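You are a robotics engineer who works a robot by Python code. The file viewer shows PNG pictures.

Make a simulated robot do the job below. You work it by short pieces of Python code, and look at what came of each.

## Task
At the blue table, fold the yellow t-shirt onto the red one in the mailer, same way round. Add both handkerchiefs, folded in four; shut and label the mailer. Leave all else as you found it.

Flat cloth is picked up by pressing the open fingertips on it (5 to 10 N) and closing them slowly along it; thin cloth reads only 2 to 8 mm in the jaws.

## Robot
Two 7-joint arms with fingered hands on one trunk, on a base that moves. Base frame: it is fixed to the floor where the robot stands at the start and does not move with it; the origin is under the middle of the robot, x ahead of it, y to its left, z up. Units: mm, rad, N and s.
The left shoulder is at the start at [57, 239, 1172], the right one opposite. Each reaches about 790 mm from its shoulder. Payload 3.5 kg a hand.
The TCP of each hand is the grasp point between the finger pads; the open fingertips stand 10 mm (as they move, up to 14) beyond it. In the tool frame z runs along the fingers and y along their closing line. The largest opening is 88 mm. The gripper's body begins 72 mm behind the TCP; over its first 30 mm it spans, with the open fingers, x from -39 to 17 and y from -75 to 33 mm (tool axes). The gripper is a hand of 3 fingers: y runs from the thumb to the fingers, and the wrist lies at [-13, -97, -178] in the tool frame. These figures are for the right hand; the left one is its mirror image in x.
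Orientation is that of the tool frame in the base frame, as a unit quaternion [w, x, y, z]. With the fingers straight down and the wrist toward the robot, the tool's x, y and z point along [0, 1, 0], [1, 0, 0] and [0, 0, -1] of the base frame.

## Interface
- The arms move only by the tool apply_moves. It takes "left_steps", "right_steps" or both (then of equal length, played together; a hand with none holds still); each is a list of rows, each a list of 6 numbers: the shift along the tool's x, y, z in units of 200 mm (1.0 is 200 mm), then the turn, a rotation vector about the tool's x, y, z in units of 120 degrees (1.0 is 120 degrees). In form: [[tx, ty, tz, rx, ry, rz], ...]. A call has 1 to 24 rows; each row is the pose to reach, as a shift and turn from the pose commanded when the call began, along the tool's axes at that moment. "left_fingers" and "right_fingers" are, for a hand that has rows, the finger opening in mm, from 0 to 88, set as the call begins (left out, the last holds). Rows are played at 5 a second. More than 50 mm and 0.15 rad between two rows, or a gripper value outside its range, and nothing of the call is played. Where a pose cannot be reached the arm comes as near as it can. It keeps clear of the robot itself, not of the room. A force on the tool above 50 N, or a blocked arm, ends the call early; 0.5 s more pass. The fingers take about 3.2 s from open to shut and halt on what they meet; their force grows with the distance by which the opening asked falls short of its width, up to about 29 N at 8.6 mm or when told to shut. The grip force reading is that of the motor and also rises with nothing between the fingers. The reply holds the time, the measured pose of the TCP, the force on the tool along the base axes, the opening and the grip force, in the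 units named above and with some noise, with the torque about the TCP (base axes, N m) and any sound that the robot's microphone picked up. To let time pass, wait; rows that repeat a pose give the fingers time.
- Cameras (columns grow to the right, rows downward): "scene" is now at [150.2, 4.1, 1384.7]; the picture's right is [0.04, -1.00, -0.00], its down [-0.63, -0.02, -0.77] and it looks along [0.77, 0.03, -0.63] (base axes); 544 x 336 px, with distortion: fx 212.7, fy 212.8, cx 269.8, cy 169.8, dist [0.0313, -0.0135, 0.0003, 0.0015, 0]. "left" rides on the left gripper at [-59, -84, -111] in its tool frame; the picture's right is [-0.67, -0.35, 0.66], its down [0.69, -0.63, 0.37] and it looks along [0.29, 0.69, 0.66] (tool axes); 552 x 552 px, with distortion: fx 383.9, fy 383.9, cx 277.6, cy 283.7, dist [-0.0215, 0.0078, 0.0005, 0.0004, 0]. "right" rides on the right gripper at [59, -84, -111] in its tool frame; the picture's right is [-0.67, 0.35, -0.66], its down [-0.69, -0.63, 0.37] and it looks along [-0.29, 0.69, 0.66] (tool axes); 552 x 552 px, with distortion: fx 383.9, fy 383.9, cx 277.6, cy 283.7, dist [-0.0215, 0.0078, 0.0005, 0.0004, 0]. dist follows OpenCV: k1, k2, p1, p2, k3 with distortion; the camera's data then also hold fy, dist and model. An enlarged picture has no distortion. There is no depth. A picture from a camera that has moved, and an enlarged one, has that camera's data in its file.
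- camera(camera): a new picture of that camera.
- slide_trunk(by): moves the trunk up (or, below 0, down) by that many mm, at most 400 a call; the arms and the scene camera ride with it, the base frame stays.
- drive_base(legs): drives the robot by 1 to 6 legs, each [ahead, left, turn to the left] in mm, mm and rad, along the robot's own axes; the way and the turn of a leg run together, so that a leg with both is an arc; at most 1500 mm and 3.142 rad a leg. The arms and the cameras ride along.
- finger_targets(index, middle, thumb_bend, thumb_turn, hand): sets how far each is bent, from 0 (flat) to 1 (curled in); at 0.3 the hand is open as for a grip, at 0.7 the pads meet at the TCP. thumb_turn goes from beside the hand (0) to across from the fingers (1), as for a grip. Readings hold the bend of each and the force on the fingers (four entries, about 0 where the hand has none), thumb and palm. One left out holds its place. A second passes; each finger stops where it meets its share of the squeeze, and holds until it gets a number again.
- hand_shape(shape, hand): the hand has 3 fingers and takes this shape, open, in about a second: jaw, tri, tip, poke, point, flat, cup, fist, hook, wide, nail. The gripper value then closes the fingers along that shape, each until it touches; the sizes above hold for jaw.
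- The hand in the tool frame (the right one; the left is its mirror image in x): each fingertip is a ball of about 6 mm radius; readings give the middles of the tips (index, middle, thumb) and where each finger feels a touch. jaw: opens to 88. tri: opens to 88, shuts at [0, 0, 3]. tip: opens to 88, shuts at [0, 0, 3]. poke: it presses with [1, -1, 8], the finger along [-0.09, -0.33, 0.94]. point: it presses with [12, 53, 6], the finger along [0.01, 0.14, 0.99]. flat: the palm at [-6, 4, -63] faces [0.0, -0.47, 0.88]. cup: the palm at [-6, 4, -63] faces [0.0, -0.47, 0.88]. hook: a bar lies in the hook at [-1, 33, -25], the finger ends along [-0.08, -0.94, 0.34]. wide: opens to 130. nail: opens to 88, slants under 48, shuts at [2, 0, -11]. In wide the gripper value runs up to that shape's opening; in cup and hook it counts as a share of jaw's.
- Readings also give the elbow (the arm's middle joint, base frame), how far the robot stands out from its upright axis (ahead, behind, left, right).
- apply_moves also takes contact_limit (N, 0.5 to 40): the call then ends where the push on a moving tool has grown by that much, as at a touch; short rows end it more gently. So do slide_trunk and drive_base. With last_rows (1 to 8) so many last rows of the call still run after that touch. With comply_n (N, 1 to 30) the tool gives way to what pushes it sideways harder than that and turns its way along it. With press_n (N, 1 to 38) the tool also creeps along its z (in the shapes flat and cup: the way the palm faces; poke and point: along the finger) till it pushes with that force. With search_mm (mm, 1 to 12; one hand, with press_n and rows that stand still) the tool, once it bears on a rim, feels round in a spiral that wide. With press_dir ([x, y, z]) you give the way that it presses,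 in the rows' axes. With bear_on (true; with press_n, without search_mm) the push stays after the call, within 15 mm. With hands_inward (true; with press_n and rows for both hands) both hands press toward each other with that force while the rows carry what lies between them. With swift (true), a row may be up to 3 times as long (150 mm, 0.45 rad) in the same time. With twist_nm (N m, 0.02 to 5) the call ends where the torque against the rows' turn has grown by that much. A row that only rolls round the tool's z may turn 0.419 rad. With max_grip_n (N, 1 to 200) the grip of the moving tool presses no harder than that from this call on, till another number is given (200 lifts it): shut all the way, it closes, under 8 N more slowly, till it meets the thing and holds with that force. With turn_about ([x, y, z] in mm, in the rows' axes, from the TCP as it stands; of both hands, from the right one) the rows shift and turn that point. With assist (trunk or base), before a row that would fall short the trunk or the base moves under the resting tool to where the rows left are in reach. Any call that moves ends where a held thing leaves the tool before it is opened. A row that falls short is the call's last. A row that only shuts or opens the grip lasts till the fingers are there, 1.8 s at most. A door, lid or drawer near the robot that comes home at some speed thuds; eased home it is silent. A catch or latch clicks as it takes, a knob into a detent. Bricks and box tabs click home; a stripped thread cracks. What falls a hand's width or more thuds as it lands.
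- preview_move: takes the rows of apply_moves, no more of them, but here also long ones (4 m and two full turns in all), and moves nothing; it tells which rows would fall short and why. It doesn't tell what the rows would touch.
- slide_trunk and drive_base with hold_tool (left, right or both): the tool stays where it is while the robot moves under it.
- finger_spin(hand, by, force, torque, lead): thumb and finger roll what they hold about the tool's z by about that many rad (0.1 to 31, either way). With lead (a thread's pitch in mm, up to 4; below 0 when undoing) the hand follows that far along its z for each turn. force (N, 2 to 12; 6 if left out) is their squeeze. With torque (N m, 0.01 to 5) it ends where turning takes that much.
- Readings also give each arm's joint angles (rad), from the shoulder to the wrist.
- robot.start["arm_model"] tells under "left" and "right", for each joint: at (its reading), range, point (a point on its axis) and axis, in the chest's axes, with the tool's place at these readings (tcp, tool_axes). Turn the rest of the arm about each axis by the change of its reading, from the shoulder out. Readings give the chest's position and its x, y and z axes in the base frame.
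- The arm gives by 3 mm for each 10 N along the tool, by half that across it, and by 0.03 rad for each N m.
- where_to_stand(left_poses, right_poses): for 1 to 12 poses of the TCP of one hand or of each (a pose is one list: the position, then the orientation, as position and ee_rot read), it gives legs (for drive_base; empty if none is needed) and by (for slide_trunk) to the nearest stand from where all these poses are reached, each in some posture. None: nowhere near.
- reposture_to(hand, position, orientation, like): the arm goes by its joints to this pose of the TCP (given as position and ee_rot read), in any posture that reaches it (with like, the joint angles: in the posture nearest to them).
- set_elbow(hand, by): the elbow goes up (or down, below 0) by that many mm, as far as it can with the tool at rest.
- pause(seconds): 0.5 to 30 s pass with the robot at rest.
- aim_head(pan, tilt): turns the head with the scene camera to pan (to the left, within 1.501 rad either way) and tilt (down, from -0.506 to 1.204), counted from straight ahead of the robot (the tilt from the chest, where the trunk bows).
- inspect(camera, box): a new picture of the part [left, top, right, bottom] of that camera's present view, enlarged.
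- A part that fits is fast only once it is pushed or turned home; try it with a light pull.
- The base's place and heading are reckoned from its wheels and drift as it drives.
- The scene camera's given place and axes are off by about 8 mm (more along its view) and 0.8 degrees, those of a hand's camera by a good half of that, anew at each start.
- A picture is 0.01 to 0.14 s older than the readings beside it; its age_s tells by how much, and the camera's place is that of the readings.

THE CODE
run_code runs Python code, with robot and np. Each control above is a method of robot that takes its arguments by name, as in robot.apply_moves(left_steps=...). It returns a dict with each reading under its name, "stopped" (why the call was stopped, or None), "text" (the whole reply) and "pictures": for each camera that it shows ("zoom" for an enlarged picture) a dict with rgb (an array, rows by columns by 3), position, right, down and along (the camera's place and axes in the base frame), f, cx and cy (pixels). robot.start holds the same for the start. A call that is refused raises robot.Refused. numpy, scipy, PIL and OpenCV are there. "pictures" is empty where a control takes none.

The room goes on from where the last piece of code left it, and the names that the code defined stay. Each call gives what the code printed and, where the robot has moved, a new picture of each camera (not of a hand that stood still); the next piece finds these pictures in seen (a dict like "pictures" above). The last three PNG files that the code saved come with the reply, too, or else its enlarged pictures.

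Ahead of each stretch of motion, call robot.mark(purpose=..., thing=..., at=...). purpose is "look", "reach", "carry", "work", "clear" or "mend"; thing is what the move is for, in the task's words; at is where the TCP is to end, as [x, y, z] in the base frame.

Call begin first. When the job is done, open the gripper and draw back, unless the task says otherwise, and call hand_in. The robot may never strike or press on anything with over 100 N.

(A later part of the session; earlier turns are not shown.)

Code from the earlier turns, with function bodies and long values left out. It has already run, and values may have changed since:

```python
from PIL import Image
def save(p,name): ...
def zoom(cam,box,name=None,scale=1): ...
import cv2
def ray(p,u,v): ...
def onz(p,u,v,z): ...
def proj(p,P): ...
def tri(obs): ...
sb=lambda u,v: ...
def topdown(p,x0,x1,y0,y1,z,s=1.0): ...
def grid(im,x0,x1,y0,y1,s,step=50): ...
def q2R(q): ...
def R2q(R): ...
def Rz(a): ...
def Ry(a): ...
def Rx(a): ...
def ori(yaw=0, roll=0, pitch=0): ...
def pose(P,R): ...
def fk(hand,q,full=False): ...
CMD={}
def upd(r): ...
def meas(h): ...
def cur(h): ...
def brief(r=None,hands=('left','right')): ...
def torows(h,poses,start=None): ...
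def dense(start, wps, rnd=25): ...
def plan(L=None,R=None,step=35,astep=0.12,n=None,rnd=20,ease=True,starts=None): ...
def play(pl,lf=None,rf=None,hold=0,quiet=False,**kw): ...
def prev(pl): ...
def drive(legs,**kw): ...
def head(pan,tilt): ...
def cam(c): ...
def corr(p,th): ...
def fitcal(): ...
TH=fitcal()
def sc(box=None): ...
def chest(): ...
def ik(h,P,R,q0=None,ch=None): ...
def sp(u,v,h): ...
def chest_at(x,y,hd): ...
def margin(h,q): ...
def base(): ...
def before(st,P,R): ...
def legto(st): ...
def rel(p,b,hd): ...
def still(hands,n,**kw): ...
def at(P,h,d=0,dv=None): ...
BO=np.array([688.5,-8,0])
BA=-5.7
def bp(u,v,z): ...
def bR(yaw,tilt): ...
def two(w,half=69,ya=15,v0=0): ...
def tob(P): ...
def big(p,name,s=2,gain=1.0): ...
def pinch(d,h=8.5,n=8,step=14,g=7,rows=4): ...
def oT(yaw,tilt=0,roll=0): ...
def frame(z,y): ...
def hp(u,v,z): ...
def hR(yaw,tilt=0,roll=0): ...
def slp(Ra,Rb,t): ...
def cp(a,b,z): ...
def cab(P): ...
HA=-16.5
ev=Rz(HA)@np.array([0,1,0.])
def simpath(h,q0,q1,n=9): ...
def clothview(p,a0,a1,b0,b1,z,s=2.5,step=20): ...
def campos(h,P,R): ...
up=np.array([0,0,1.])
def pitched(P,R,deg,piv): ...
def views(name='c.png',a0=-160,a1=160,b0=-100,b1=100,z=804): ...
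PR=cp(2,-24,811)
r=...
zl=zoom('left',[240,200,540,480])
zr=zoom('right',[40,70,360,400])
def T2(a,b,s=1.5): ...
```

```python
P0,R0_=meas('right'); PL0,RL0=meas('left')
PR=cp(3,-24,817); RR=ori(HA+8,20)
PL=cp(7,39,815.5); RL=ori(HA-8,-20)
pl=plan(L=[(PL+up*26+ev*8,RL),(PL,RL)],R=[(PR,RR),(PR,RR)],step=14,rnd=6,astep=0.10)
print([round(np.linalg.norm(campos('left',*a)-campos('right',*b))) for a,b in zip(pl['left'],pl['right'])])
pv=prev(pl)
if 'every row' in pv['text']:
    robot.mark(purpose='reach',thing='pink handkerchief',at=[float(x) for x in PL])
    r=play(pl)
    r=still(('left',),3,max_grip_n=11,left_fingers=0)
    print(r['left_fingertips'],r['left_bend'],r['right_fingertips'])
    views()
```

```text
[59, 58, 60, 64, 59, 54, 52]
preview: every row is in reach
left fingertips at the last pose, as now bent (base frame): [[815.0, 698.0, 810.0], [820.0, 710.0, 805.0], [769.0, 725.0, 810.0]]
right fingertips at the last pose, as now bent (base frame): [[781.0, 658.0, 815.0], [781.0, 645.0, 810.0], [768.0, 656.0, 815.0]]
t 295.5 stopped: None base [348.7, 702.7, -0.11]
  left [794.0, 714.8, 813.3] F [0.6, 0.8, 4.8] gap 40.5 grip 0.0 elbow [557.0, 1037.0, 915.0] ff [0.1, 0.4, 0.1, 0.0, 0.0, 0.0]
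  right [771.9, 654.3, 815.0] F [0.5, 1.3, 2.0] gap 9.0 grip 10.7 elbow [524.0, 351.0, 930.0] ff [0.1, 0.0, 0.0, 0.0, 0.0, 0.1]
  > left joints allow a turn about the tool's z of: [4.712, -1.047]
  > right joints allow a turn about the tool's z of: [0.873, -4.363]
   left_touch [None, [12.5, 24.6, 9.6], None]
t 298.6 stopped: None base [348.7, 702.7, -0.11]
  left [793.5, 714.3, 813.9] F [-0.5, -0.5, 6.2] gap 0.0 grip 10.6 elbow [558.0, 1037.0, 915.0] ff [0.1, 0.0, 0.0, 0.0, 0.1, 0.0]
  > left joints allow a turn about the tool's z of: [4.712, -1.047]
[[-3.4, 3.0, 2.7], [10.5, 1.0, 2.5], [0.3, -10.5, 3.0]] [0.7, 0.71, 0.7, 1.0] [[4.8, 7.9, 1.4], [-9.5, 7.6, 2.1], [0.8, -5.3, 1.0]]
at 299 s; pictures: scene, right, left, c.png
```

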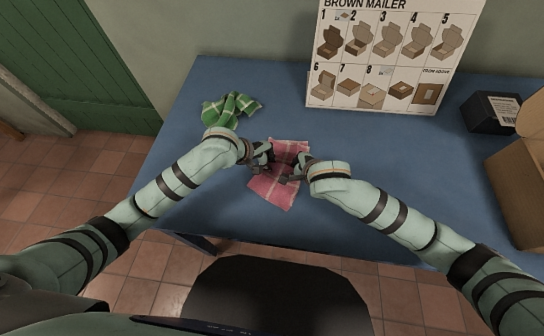

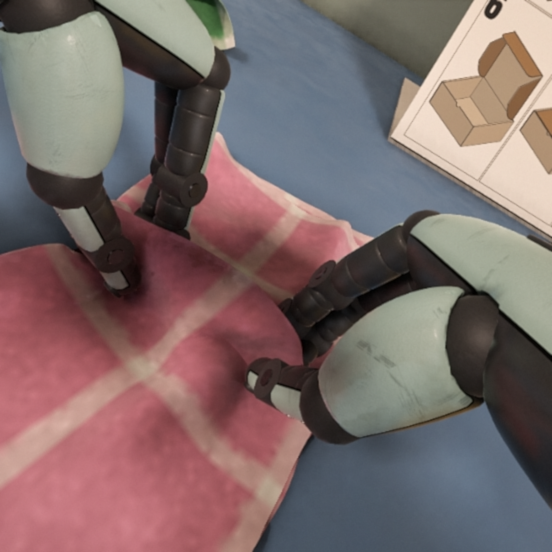

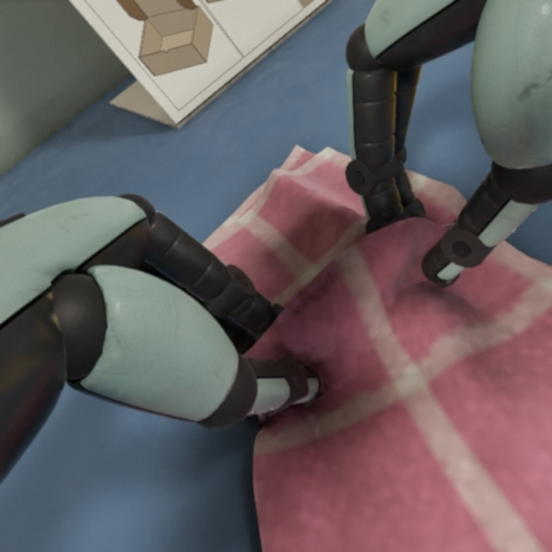

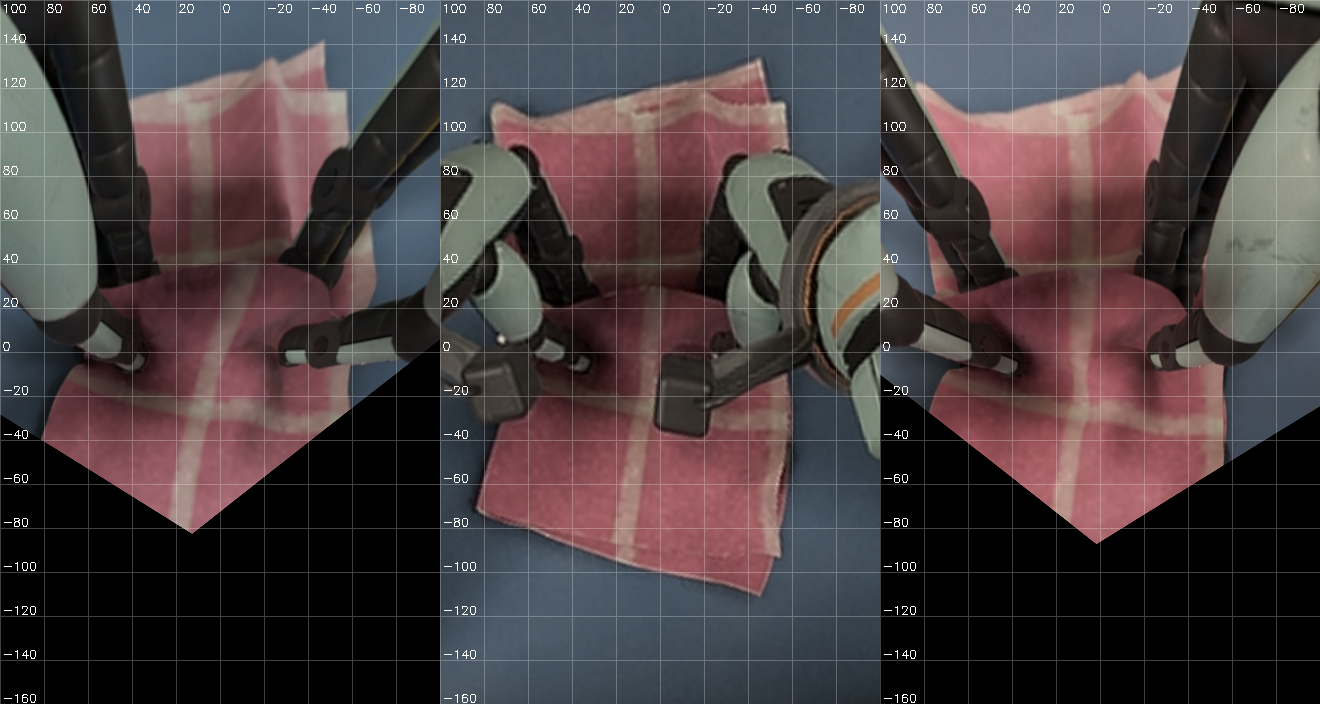

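```python
PR=cp(3,-25,985); RR=ori(HA+8,20)
PL=cp(6,41,985); RL=ori(HA-8,-20)
pl=plan(L=[(PL,RL)],R=[(PR,RR)],step=20)
pv=prev(pl)
if 'every row' in pv['text']:
    robot.mark(purpose='work',thing='pink handkerchief',at=[float(x) for x in PR])
    r=play(pl)
    print(r['left_fingertips'],r['right_fingertips'])
    big(sc([215,85,345,245]),'a.png',1.5,1.2)
```

```text
preview: every row is in reach
left fingertips at the last pose, as now bent (base frame): [[796.0, 710.0, 980.0], [799.0, 723.0, 975.0], [785.0, 719.0, 978.0]]
right fingertips at the last pose, as now bent (base frame): [[782.0, 657.0, 983.0], [780.0, 644.0, 978.0], [768.0, 655.0, 982.0]]
t 301.0 stopped: None base [348.7, 702.7, -0.11]
  left [794.9, 716.3, 981.8] F [-0.5, -0.8, -1.5] gap 0.0 grip 10.9 elbow [646.0, 1041.0, 984.0] ff [0.0, 0.0, 0.1, 0.0, 0.0, 0.0]
  right [773.5, 653.6, 982.8] F [-0.6, 1.3, 1.5] gap 8.8 grip 11.4 elbow [590.0, 386.0, 967.0] ff [0.0, 0.0, 0.1, 0.0, 0.1, 0.0]
  > left joints allow a turn about the tool's z of: [2.269, -0.873]
  > right joints allow a turn about the tool's z of: [0.175, -5.76]
[[-4.7, 1.9, 3.0], [10.4, 2.7, 3.7], [0.3, -10.5, 3.0]] [[4.8, 7.9, 1.4], [-9.5, 7.6, 2.1], [0.8, -5.3, 1.0]]
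at 301 s; pictures: scene, right, left, a.png
```

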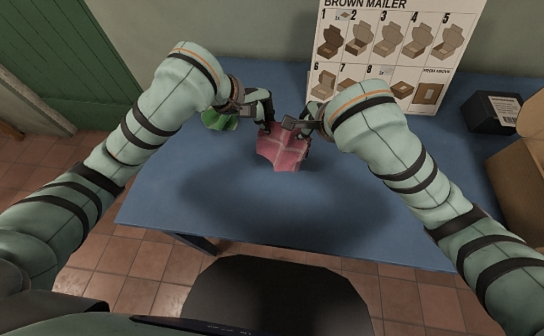

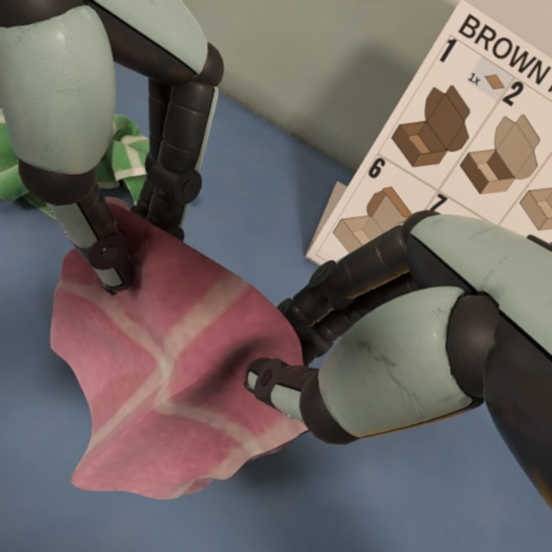

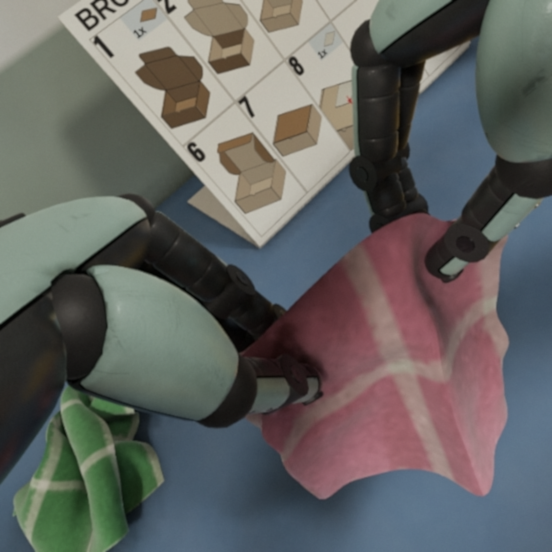

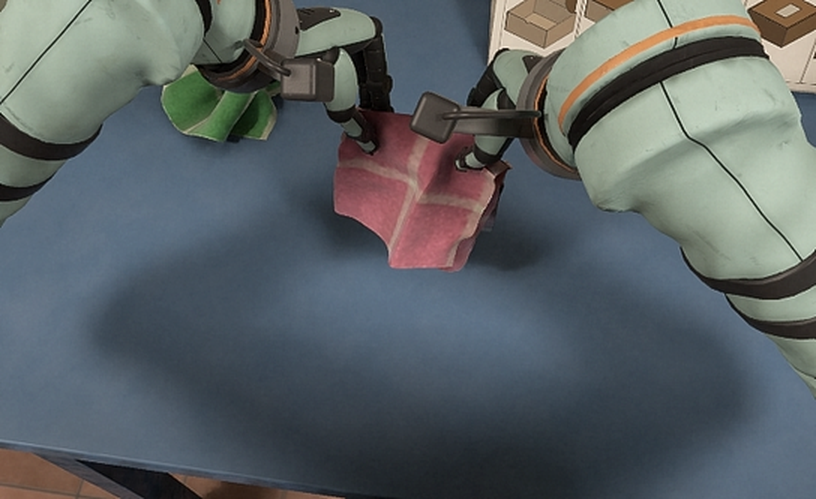

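```python
big(sc([250,110,320,180]),'a.png',1.5,1.3)
zr=zoom('right',[30,180,370,520]); big(zr,'b.png',1.4,1.1)
zl=zoom('left',[230,190,550,510]); big(zl,'c.png',1.4,1.2)
```

```text
at 301 s; pictures: a.png, b.png, c.png
```

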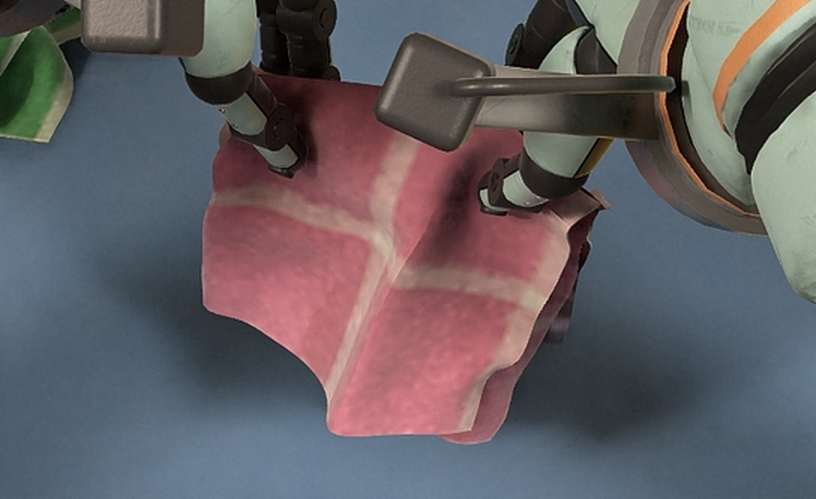

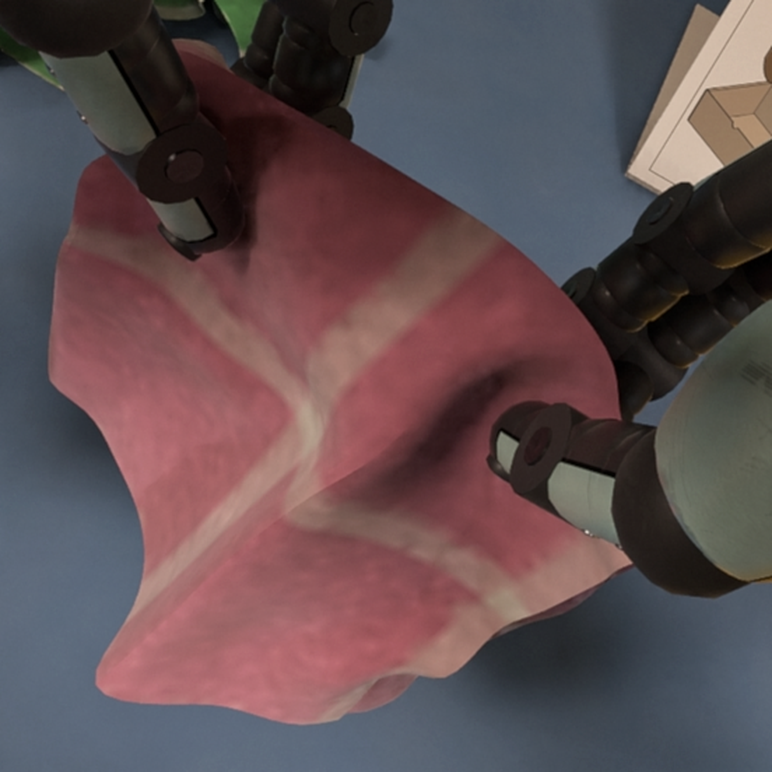

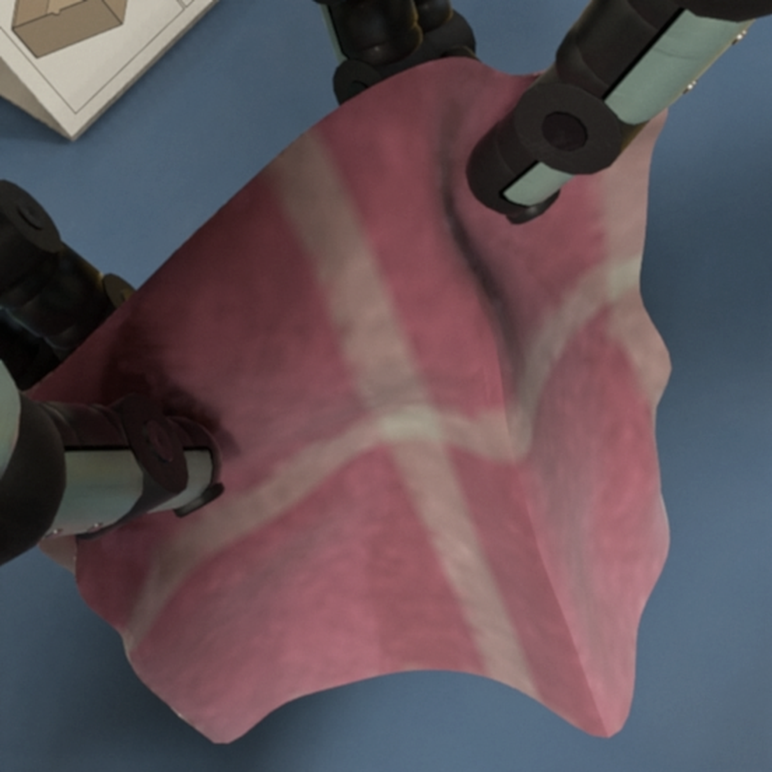

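```python
s=1.4
for nm,a,b in [('bulge bottom',(608,737),(102,690)),('stripe bottom',(510,682),(148,595)),('cross',(405,425),(312,420)),('top stripe',(298,155),(480,225)),('cross at bulge',(518,445),(290,512)),('left cross',(132,640),(68,235)),('left corner',(222,742),(50,378)),('right cross',(632,272),(510,610))]:
    print(nm,end=' '); T2(a,b,s)
```

```text
bulge bottom (-55.6, 9.4) 893.0 ([0.4, 0.4],)
stripe bottom (-37.9, 16.3) 890.4 ([1.1, 1.1],)
cross (-10.5, 6.5) 951.9 ([0.0, 0.0],)
top stripe (7.8, -0.3) 1005.3 ([0.5, 0.5],)
cross at bulge (-28.0, -2.7) 959.4 ([0.6, 0.6],)
left cross (-9.4, 67.1) 948.5 ([0.4, 0.4],)
left corner (-10.6, 74.7) 878.1 ([0.1, 0.1],)
right cross (-11.6, -45.0) 944.0 ([0.6, 0.6],)
at 301 s; pictures: none, as the robot has not moved
```

```python
robot.mark(purpose='carry',thing='pink handkerchief',at=[float(x) for x in bp(-25,-35,888)])
r=upd(robot.slide_trunk(by=120)); CMD.clear(); brief(r)
b,hd=base(); print(b,hd)
# two legs: back and to the right, then along the table
mid=np.array([262,380,0.]); end=np.array([272,5,0.])
l1=legto((mid[0],mid[1],-0.095))[0]
d=Rz(np.degrees(0.095))@(end-mid); l2=[float(d[0]),float(d[1]),0.0]
print(l1,l2)
r=drive([l1,l2])
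r=head(-0.03,0.85)
```

```text
t 303.3 stopped: None base [348.7, 702.7, -0.11]
  left [795.0, 716.6, 1099.6] F [-1.2, -0.5, -0.3] gap 0.0 grip 11.3 elbow [651.0, 1089.0, 1202.0] ff [0.0, 0.0, 0.0, 0.1, 0.0, 0.0]
  right [773.7, 653.7, 1101.2] F [-0.3, 1.2, 2.0] gap 8.8 grip 11.4 elbow [580.0, 360.0, 1128.0] ff [0.0, 0.0, 0.0, 0.0, 0.0, 0.1]
[348.7 702.7   0. ] -0.11
[-53.226590022769706, -329.8805899359265, 0.015] [45.52634716551144, -372.36051309687133, 0.0]
t 308.0 stopped: None base [276.6, 34.7, -0.101]
  left [722.3, 47.5, 1101.1] F [-0.1, -0.6, -0.5] gap 0.0 grip 11.1 elbow [577.0, 421.0, 1203.0] ff [0.0, 0.0, 0.0, 0.0, 0.0, 0.0]
  right [700.7, -15.0, 1102.6] F [0.7, 1.5, 2.5] gap 8.8 grip 11.5 elbow [509.0, -308.0, 1128.0] ff [0.0, 0.0, 0.0, 0.1, 0.1, 0.0]
at 309 s; pictures: scene, right, left
```

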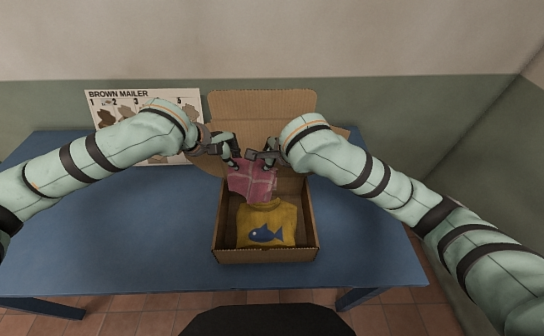

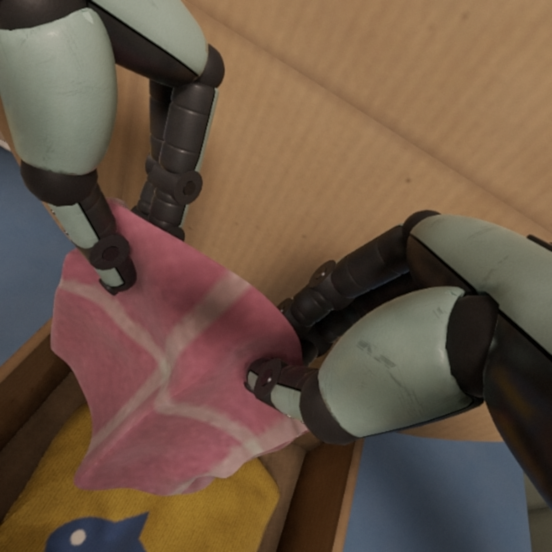

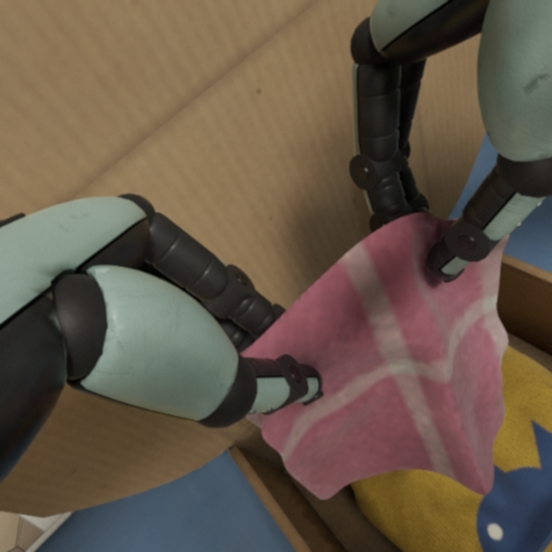

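```python
def overlay(p,lines,name,s=1.5,gain=1.2):
    a=np.clip(np.asarray(p['rgb']).astype(float)*gain,0,255).astype(np.uint8)
    a=cv2.resize(a,None,fx=s,fy=s,interpolation=cv2.INTER_CUBIC)
    for L in lines:
        L=np.array(L,float); pts=np.vstack([np.linspace(L[i],L[i+1],12) for i in range(len(L)-1)])
        dep=(pts-p['position'])@p['along']; uv=(proj(p,pts)+0.5)*s-0.5
        for i in range(len(uv)-1):
            if dep[i]>20 and dep[i+1]>20 and np.abs(uv[i:i+2]).max()<3000: cv2.line(a,tuple(int(x) for x in uv[i]),tuple(int(x) for x in uv[i+1]),(0,255,0),1)
    if name: Image.fromarray(a).save(name)
    return a
def rim(z=917): return [bp(-122.5,145,z),bp(122.5,145,z),bp(122.5,-145,z),bp(-122.5,-145,z),bp(-122.5,145,z)]
ps=sc([170,80,370,280])
overlay(ps,[rim()],'a.png',2)
Image.fromarray(np.hstack([overlay(seen['left'],[rim()],None,1.2),overlay(seen['right'],[rim()],None,1.2)])).save('b.png')
print(tob(meas('left')[0]),tob(meas('right')[0]))
```

```text
[  27.95   60.27 1101.1 ] [  12.67   -4.06 1102.7 ]
at 309 s; pictures: a.png, b.png
```

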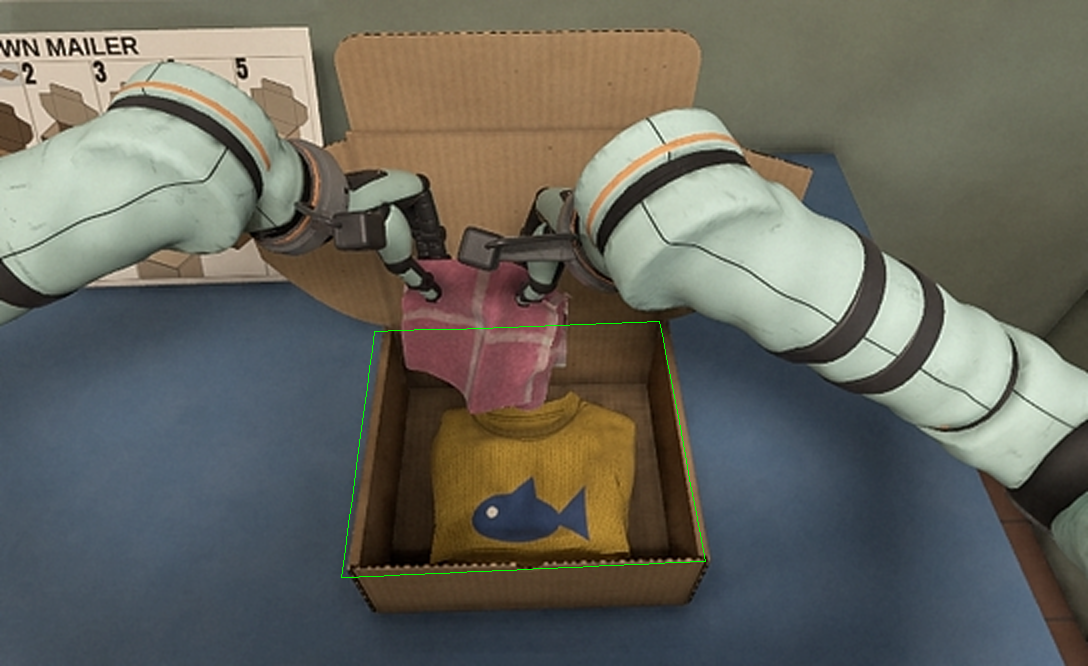

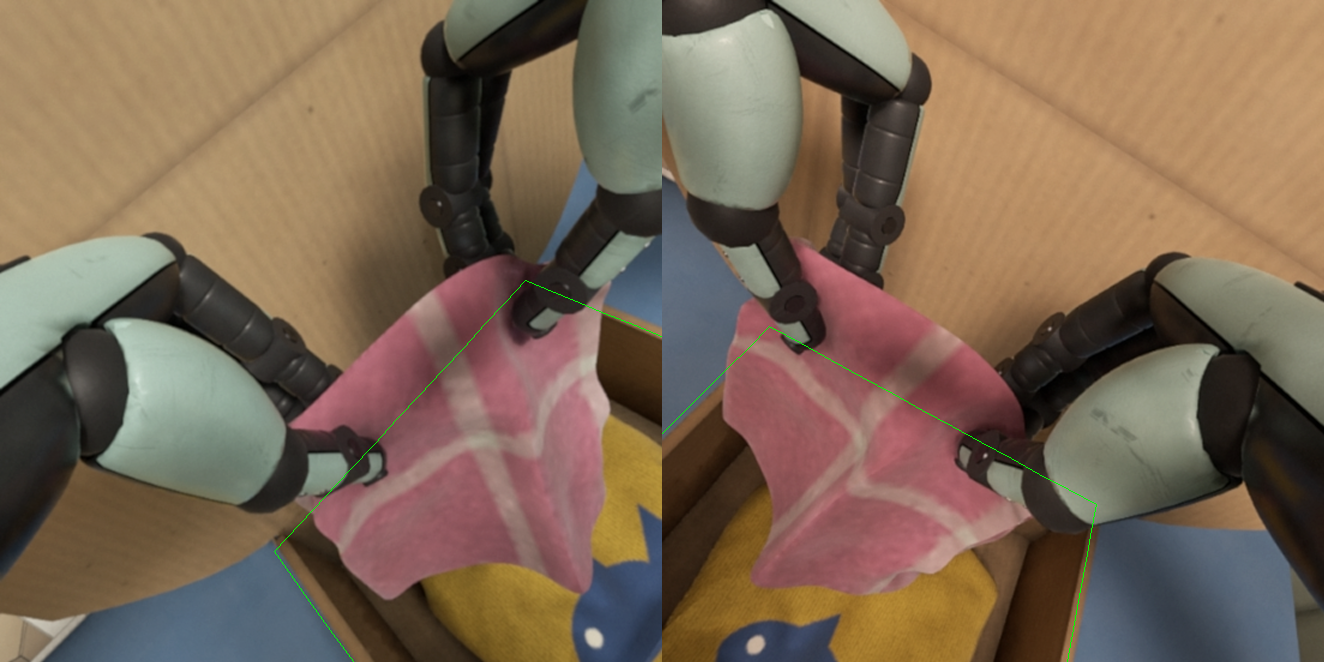

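```python
BO=BO+np.array([3,-3,0.])
def bRr(yaw,tilt,roll): return Rz(BA)@Ry(-tilt)@ori(yaw,roll)
def two2(w,half=36.5,ya=5,ro=19,v0=-3):
    return dict(L=[(bp(u,v0+half,z),bRr(-ya,t,-ro)) for u,z,t in w],R=[(bp(u,v0-half,z),bRr(ya,t,ro)) for u,z,t in w])
pl=plan(step=22,**two2([(70,1008,25)]))
pv=prev(pl)
full=plan(step=14,starts={'left':pl['left'][-1],'right':pl['right'][-1]},**two2([(68,965,25),(45,925,22),(8,898,18),(-26,887,14)]))
print([round(np.linalg.norm(campos('left',*a)-campos('right',*b))) for a,b in zip(pl['left']+full['left'],pl['right']+full['right'])])
pv2=prev({h:pl[h]+full[h] for h in pl})
if 'every row' in pv['text'] and 'every row' in pv2['text']:
    robot.mark(purpose='carry',thing='pink handkerchief',at=[float(x) for x in bp(-26,-40,887)])
    r=play(pl)
    print(r['left_fingertips'],r['right_fingertips'])
    big(sc([200,110,340,260]),'a.png',1.6,1.2)
```

```text
preview: every row is in reach
left fingertips at the last pose, as now bent (base frame): [[765.0, 9.0, 1007.0], [770.0, 22.0, 1003.0], [756.0, 15.0, 1001.0]]
right fingertips at the last pose, as now bent (base frame): [[765.0, -53.0, 1011.0], [766.0, -66.0, 1008.0], [753.0, -57.0, 1006.0]]
[54, 53, 52, 51, 50, 49, 48, 48, 48, 48, 48, 48, 48, 48, 48, 48, 48, 48, 48, 48, 48]
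preview: every row is in reach
left fingertips at the last pose, as now bent (base frame): [[670.0, 19.0, 886.0], [673.0, 32.0, 881.0], [659.0, 25.0, 882.0]]
right fingertips at the last pose, as now bent (base frame): [[670.0, -43.0, 889.0], [671.0, -57.0, 884.0], [657.0, -47.0, 885.0]]
t 311.1 stopped: None base [276.6, 34.8, -0.101]
  left [763.3, 13.9, 1007.6] F [-1.8, -2.9, -0.1] gap 0.0 grip 10.8 elbow [521.0, 376.0, 1088.0] ff [0.0, 0.1, 0.1, 0.0, 0.1, 0.1]
  right [757.0, -57.5, 1007.2] F [1.0, 4.6, 3.0] gap 8.6 grip 10.8 elbow [443.0, -363.0, 1098.0] ff [0.0, 0.0, 0.1, 0.0, 0.1, 0.0]
  > left joints allow a turn about the tool's z of: [4.363, -1.047]
  > right joints allow a turn about the tool's z of: [1.222, -4.538]
[[-4.7, 1.9, 3.0], [10.4, 2.7, 3.7], [0.3, -10.5, 3.0]] [[4.8, 7.9, 1.4], [-9.5, 7.6, 2.1], [0.8, -5.3, 1.0]]
at 311 s; pictures: scene, right, left, a.png
```

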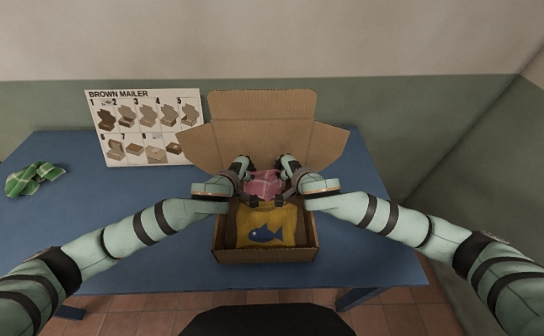

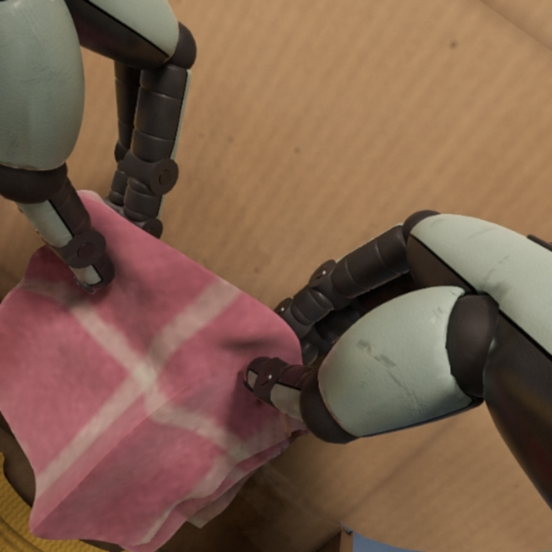

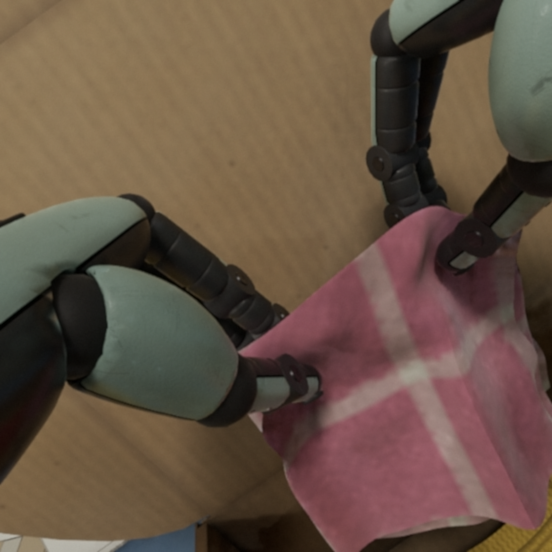

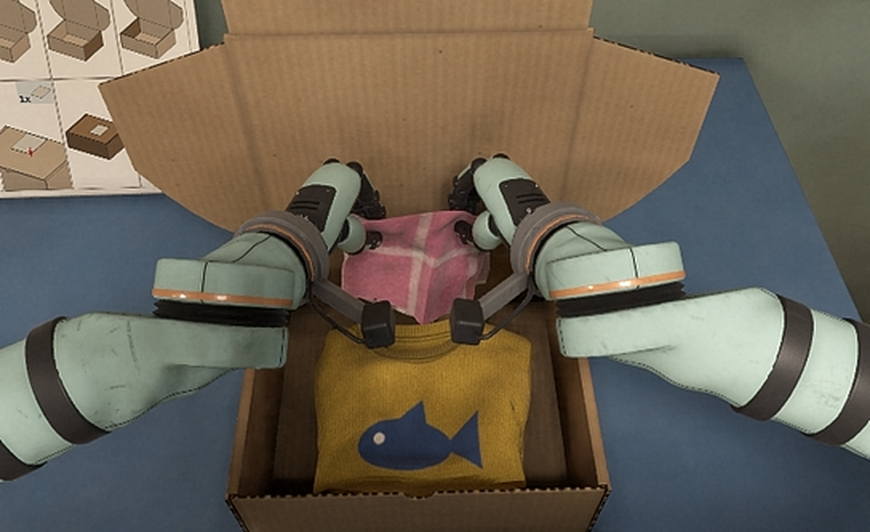

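```python
for nm,(u,v) in dict(collarR=(572,392),shL=(447,412),shR=(633,420),frontL=(432,562),frontR=(630,552),collarfront=(520,438)).items():
    print(nm,[tob(onz(ps,u/2,v/2,z))[:2] for z in (845,862)])
zl=seen['left']; zr=seen['right']
for nm,a,b in [('eye',None,None)]: pass
for nm,a,b in [('stripe bottom',(478,518),(42,492)),('bulge',(535,528),(32,535)),('cross',(413,372),(147,374))]:
    o=tri([(zl,*a),(zr,*b)]); print(nm,tob(o[0]),o[1])
```

```text
collarR [array([ 84.28, -52.59]), array([ 73.43, -51.24])]
shL [array([65.45, 79.35]), array([55.1 , 77.22])]
shR [array([  47.47, -113.23]), array([  37.59, -110.28])]
frontL [array([-90.35,  86.37]), array([-96.6 ,  84.05])]
frontR [array([-89.26, -93.13]), array([-95.53, -90.72])]
collarfront [array([31.68,  4.08]), array([22.22,  3.93])]
stripe bottom [ 52.63   5.86 891.  ] [0.1, 0.1]
bulge [ 25.79  -6.68 912.99] [0.1, 0.1]
cross [ 60.08  -4.99 974.64] [0.2, 0.2]
at 311 s; pictures: none, as the robot has not moved
```

```python
pl=plan(step=13,rnd=15,**two2([(66,978,24),(40,935,20),(2,902,13),(-38,884,7)],v0=-6))
pv=prev(pl)
if 'every row' in pv['text']:
    robot.mark(purpose='carry',thing='pink handkerchief',at=[float(x) for x in bp(-38,-42,884)])
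    r=play(pl)
    big(sc([200,130,340,280]),'a.png',1.6,1.2)
```

```text
preview: every row is in reach
left fingertips at the last pose, as now bent (base frame): [[657.0, 17.0, 883.0], [660.0, 30.0, 877.0], [646.0, 23.0, 880.0]]
right fingertips at the last pose, as now bent (base frame): [[658.0, -45.0, 885.0], [658.0, -58.0, 880.0], [645.0, -49.0, 883.0]]
t 315.1 stopped: None base [276.6, 34.8, -0.101]
  left [655.5, 22.5, 883.2] F [-0.1, -4.6, 0.8] gap 0.0 grip 10.8 elbow [462.0, 383.0, 1049.0] ff [0.0, 0.1, 0.0, 0.0, 0.1, 0.0]
  right [649.4, -49.3, 883.6] F [1.9, 5.6, 2.4] gap 8.6 grip 11.1 elbow [384.0, -363.0, 1061.0] ff [0.1, 0.0, 0.0, 0.0, 0.1, 0.1]
  > left joints allow a turn about the tool's z of: [4.538, -1.047]
  > right joints allow a turn about the tool's z of: [1.222, -4.712]
at 315 s; pictures: scene, right, left, a.png
```

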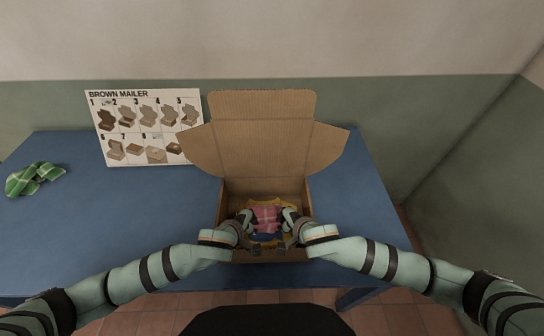

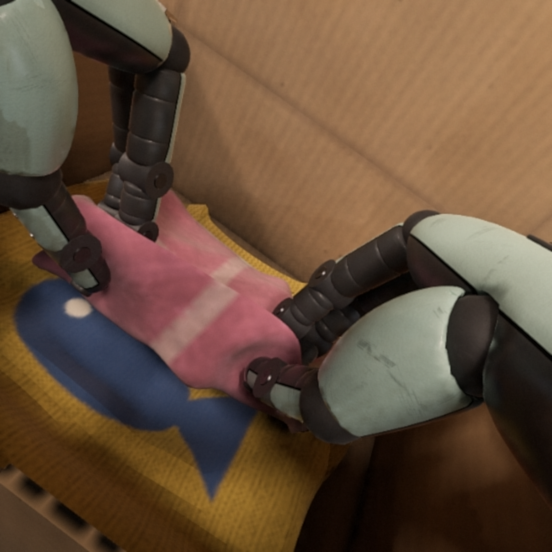

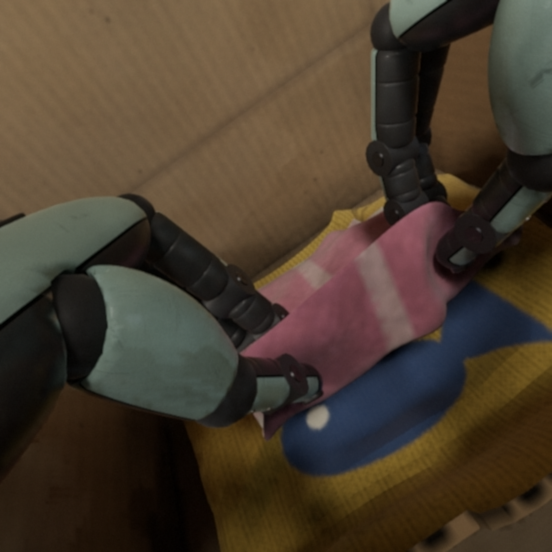

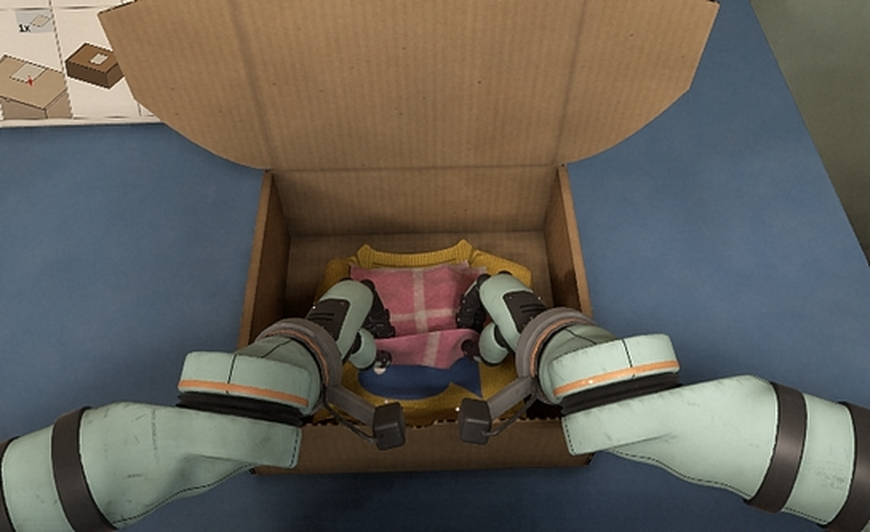

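```python
robot.mark(purpose='clear',thing='pink handkerchief',at=[float(x) for x in bp(-70,-80,1010)])
a=two2([(-42,884,7),(-64,888,5),(-68,925,5)],v0=-6)
b=two2([(-70,1010,5)],v0=-6,half=80,ya=10,ro=5)
pl=plan(step=16,rnd=10,L=a['L']+b['L'],R=a['R']+b['R'])
pl={h:[cur(h)]*2+o for h,o in pl.items()}
pv=prev(pl)
if 'every row' in pv['text']:
    r=play(pl,lf=34,rf=34)
    big(sc([200,150,340,280]),'a.png',1.6,1.3)
```

```text
preview: every row is in reach
left fingertips at the last pose, as now bent (base frame): [[630.0, 64.0, 1007.0], [634.0, 77.0, 1005.0], [619.0, 71.0, 1006.0]]
right fingertips at the last pose, as now bent (base frame): [[621.0, -85.0, 1009.0], [622.0, -99.0, 1008.0], [608.0, -90.0, 1009.0]]
t 319.1 stopped: None base [276.6, 34.8, -0.101]
  left [628.7, 68.7, 1010.1] F [-0.9, -0.6, -1.1] gap 33.9 grip 0.1 elbow [487.0, 385.0, 1066.0] ff [0.0, 0.1, 0.0, 0.1, 0.0, 0.0]
  right [613.0, -90.7, 1009.7] F [0.9, -0.1, 1.0] gap 33.9 grip 0.0 elbow [413.0, -384.0, 1093.0] ff [0.1, 0.1, 0.0, 0.1, 0.1, 0.0]
  > left joints allow a turn about the tool's z of: [5.585, -0.873]
  > right joints allow a turn about the tool's z of: [0.873, -5.585]
at 319 s; pictures: scene, right, left, a.png
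```

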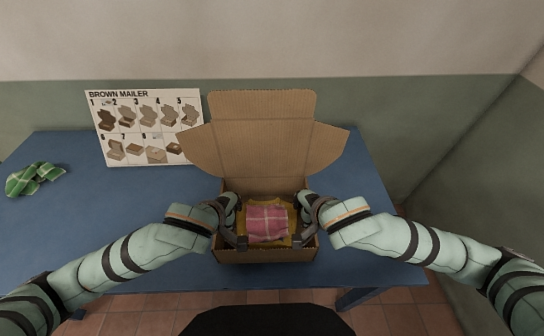

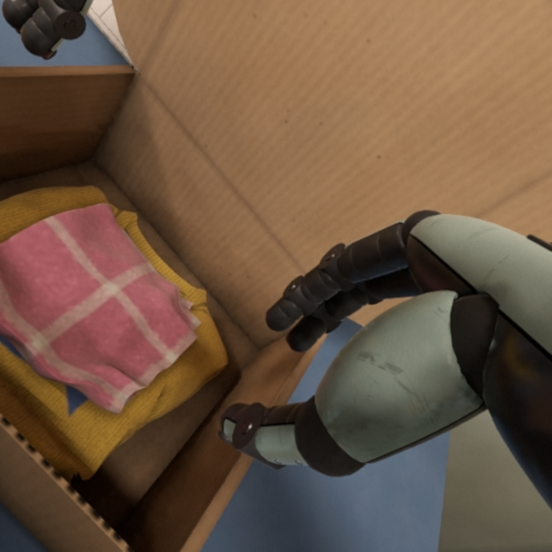

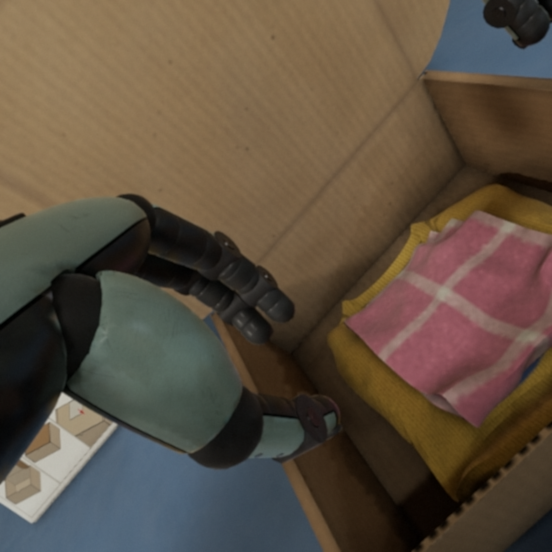

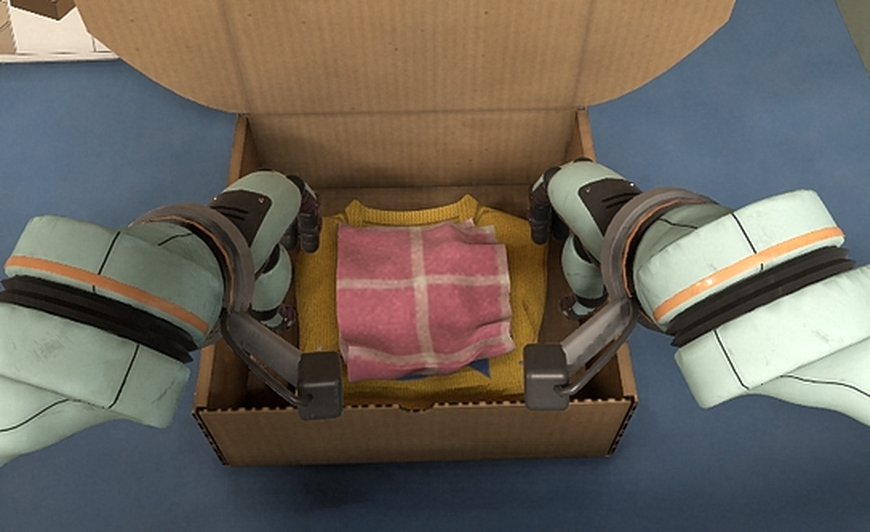

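```python
zl=zoom('left',[320,170,552,450]); zr=zoom('right',[0,170,240,450])
Image.fromarray(np.hstack([np.clip(zl['rgb']*1.5,0,255).astype(np.uint8),np.clip(zr['rgb']*1.3,0,255).astype(np.uint8)])).save('a.png')
for nm,a,b in [('cross',(442,293),(110,289)),('front cross',(535,335),(40,342)),('back left',(345,321),(108,204))]:
    o=tri([(seen['left'],*a),(seen['right'],*b)]); print(nm,tob(o[0]),o[1])
big(sc([0,150,80,210]),'b.png',1.5,1.3)
```

```text
cross [ -8.75  -5.36 870.57] [0.1, 0.1]
front cross [-76.51 -11.85 884.41] [2.1, 2.1]
back left [ 54.51  59.11 855.84] [1.0, 1.0]
at 319 s; pictures: a.png, b.png
```

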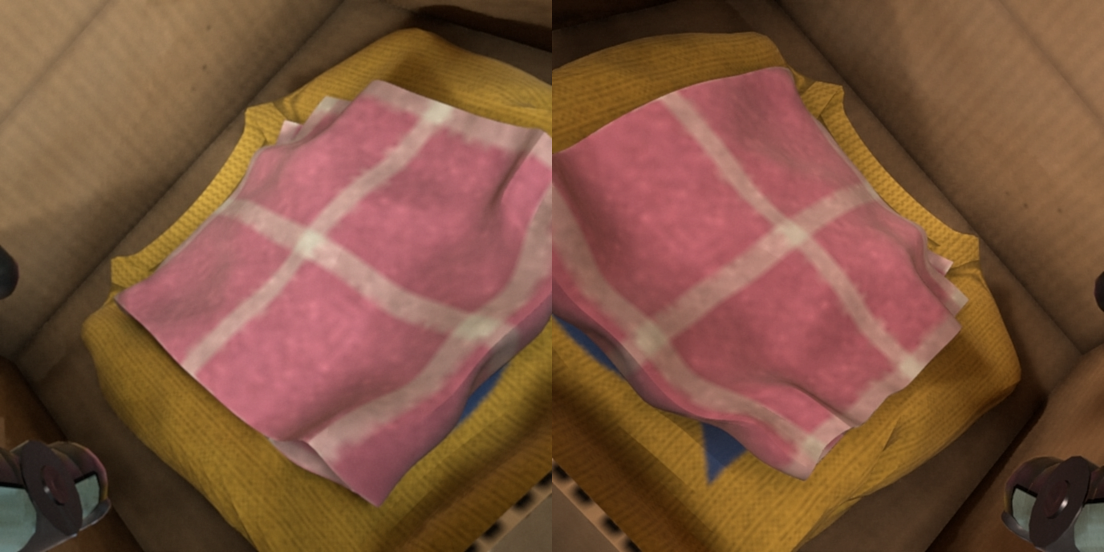

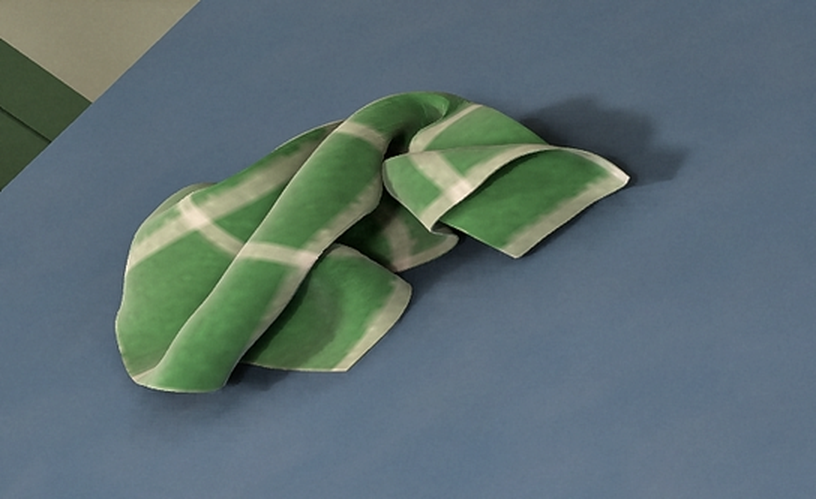

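```python
robot.mark(purpose='reach',thing='green handkerchief',at=[1024.,749.,820.])
r=drive(legto((345,735,0.10)))
r=upd(robot.slide_trunk(by=-90)); CMD.clear()
r=head(0.0,0.80)
brief(r); print(r['chest position'])
ps=cam('scene'); uv=proj(corr(ps,TH),np.array([[1010,850,810.]]))[0]; print(uv)
g1=sc([int(uv[0]-50),int(uv[1]-31),int(uv[0]+50),int(uv[1]+31)]); big(g1,'a.png',2,1.3)
```

```text
t 323.5 stopped: None base [347.6, 732.6, 0.084]
  left [683.9, 828.8, 1009.8] F [-1.0, -0.4, 0.0] gap 33.9 grip 0.1 elbow [485.0, 1112.0, 1066.0] ff [0.0, 0.1, 0.0, 0.1, 0.0, 0.1]
  right [698.7, 669.6, 1009.9] F [1.1, 1.0, 1.9] gap 33.9 grip 0.1 elbow [558.0, 343.0, 1093.0] ff [0.1, 0.1, 0.1, 0.1, 0.0, 0.0]
t 326.2 stopped: None base [347.6, 732.6, 0.084]
  left [683.9, 827.7, 920.3] F [-0.9, -0.3, 1.0] gap 33.9 grip 0.1 elbow [394.0, 982.0, 900.0] ff [0.0, 0.1, 0.0, 0.1, 0.0, 0.0]
  right [698.9, 668.4, 920.2] F [0.4, 0.6, 1.6] gap 33.9 grip 0.0 elbow [469.0, 426.0, 913.0] ff [0.0, 0.0, 0.1, 0.0, 0.1, 0.0]
[341.5, 728.7, 1203.1]
[249.87 156.53]
at 326 s; pictures: scene, right, left, a.png
```

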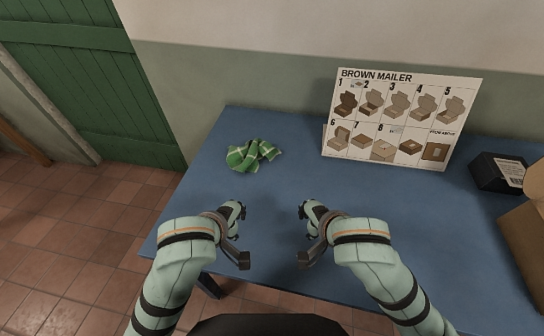

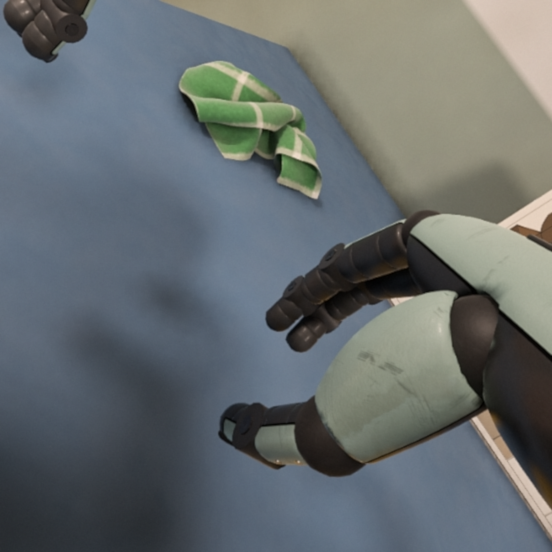

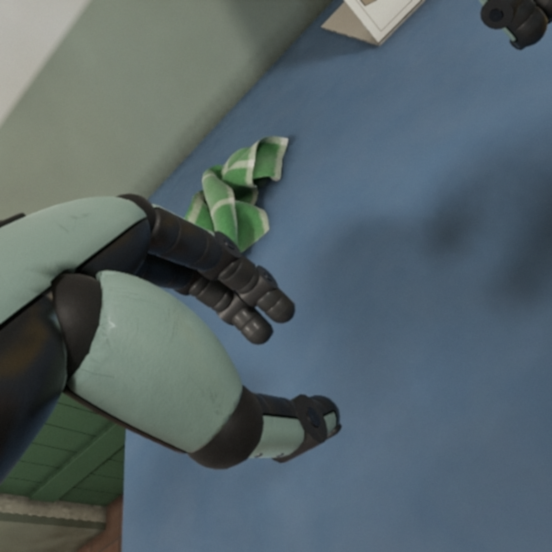

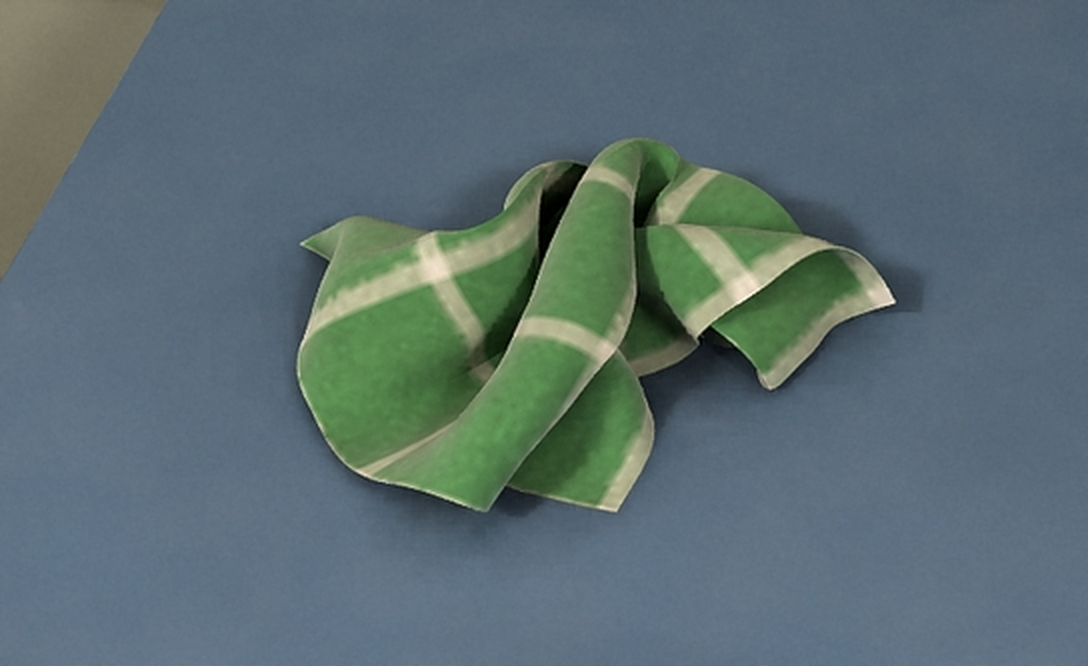

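```python
zr=zoom('right',[170,50,330,210]); big(zr,'a.png',1.8,1.15)
zl=zoom('left',[170,120,310,260]); big(zl,'b.png',1.8,1.5)
```

```text
at 326 s; pictures: a.png, b.png
```

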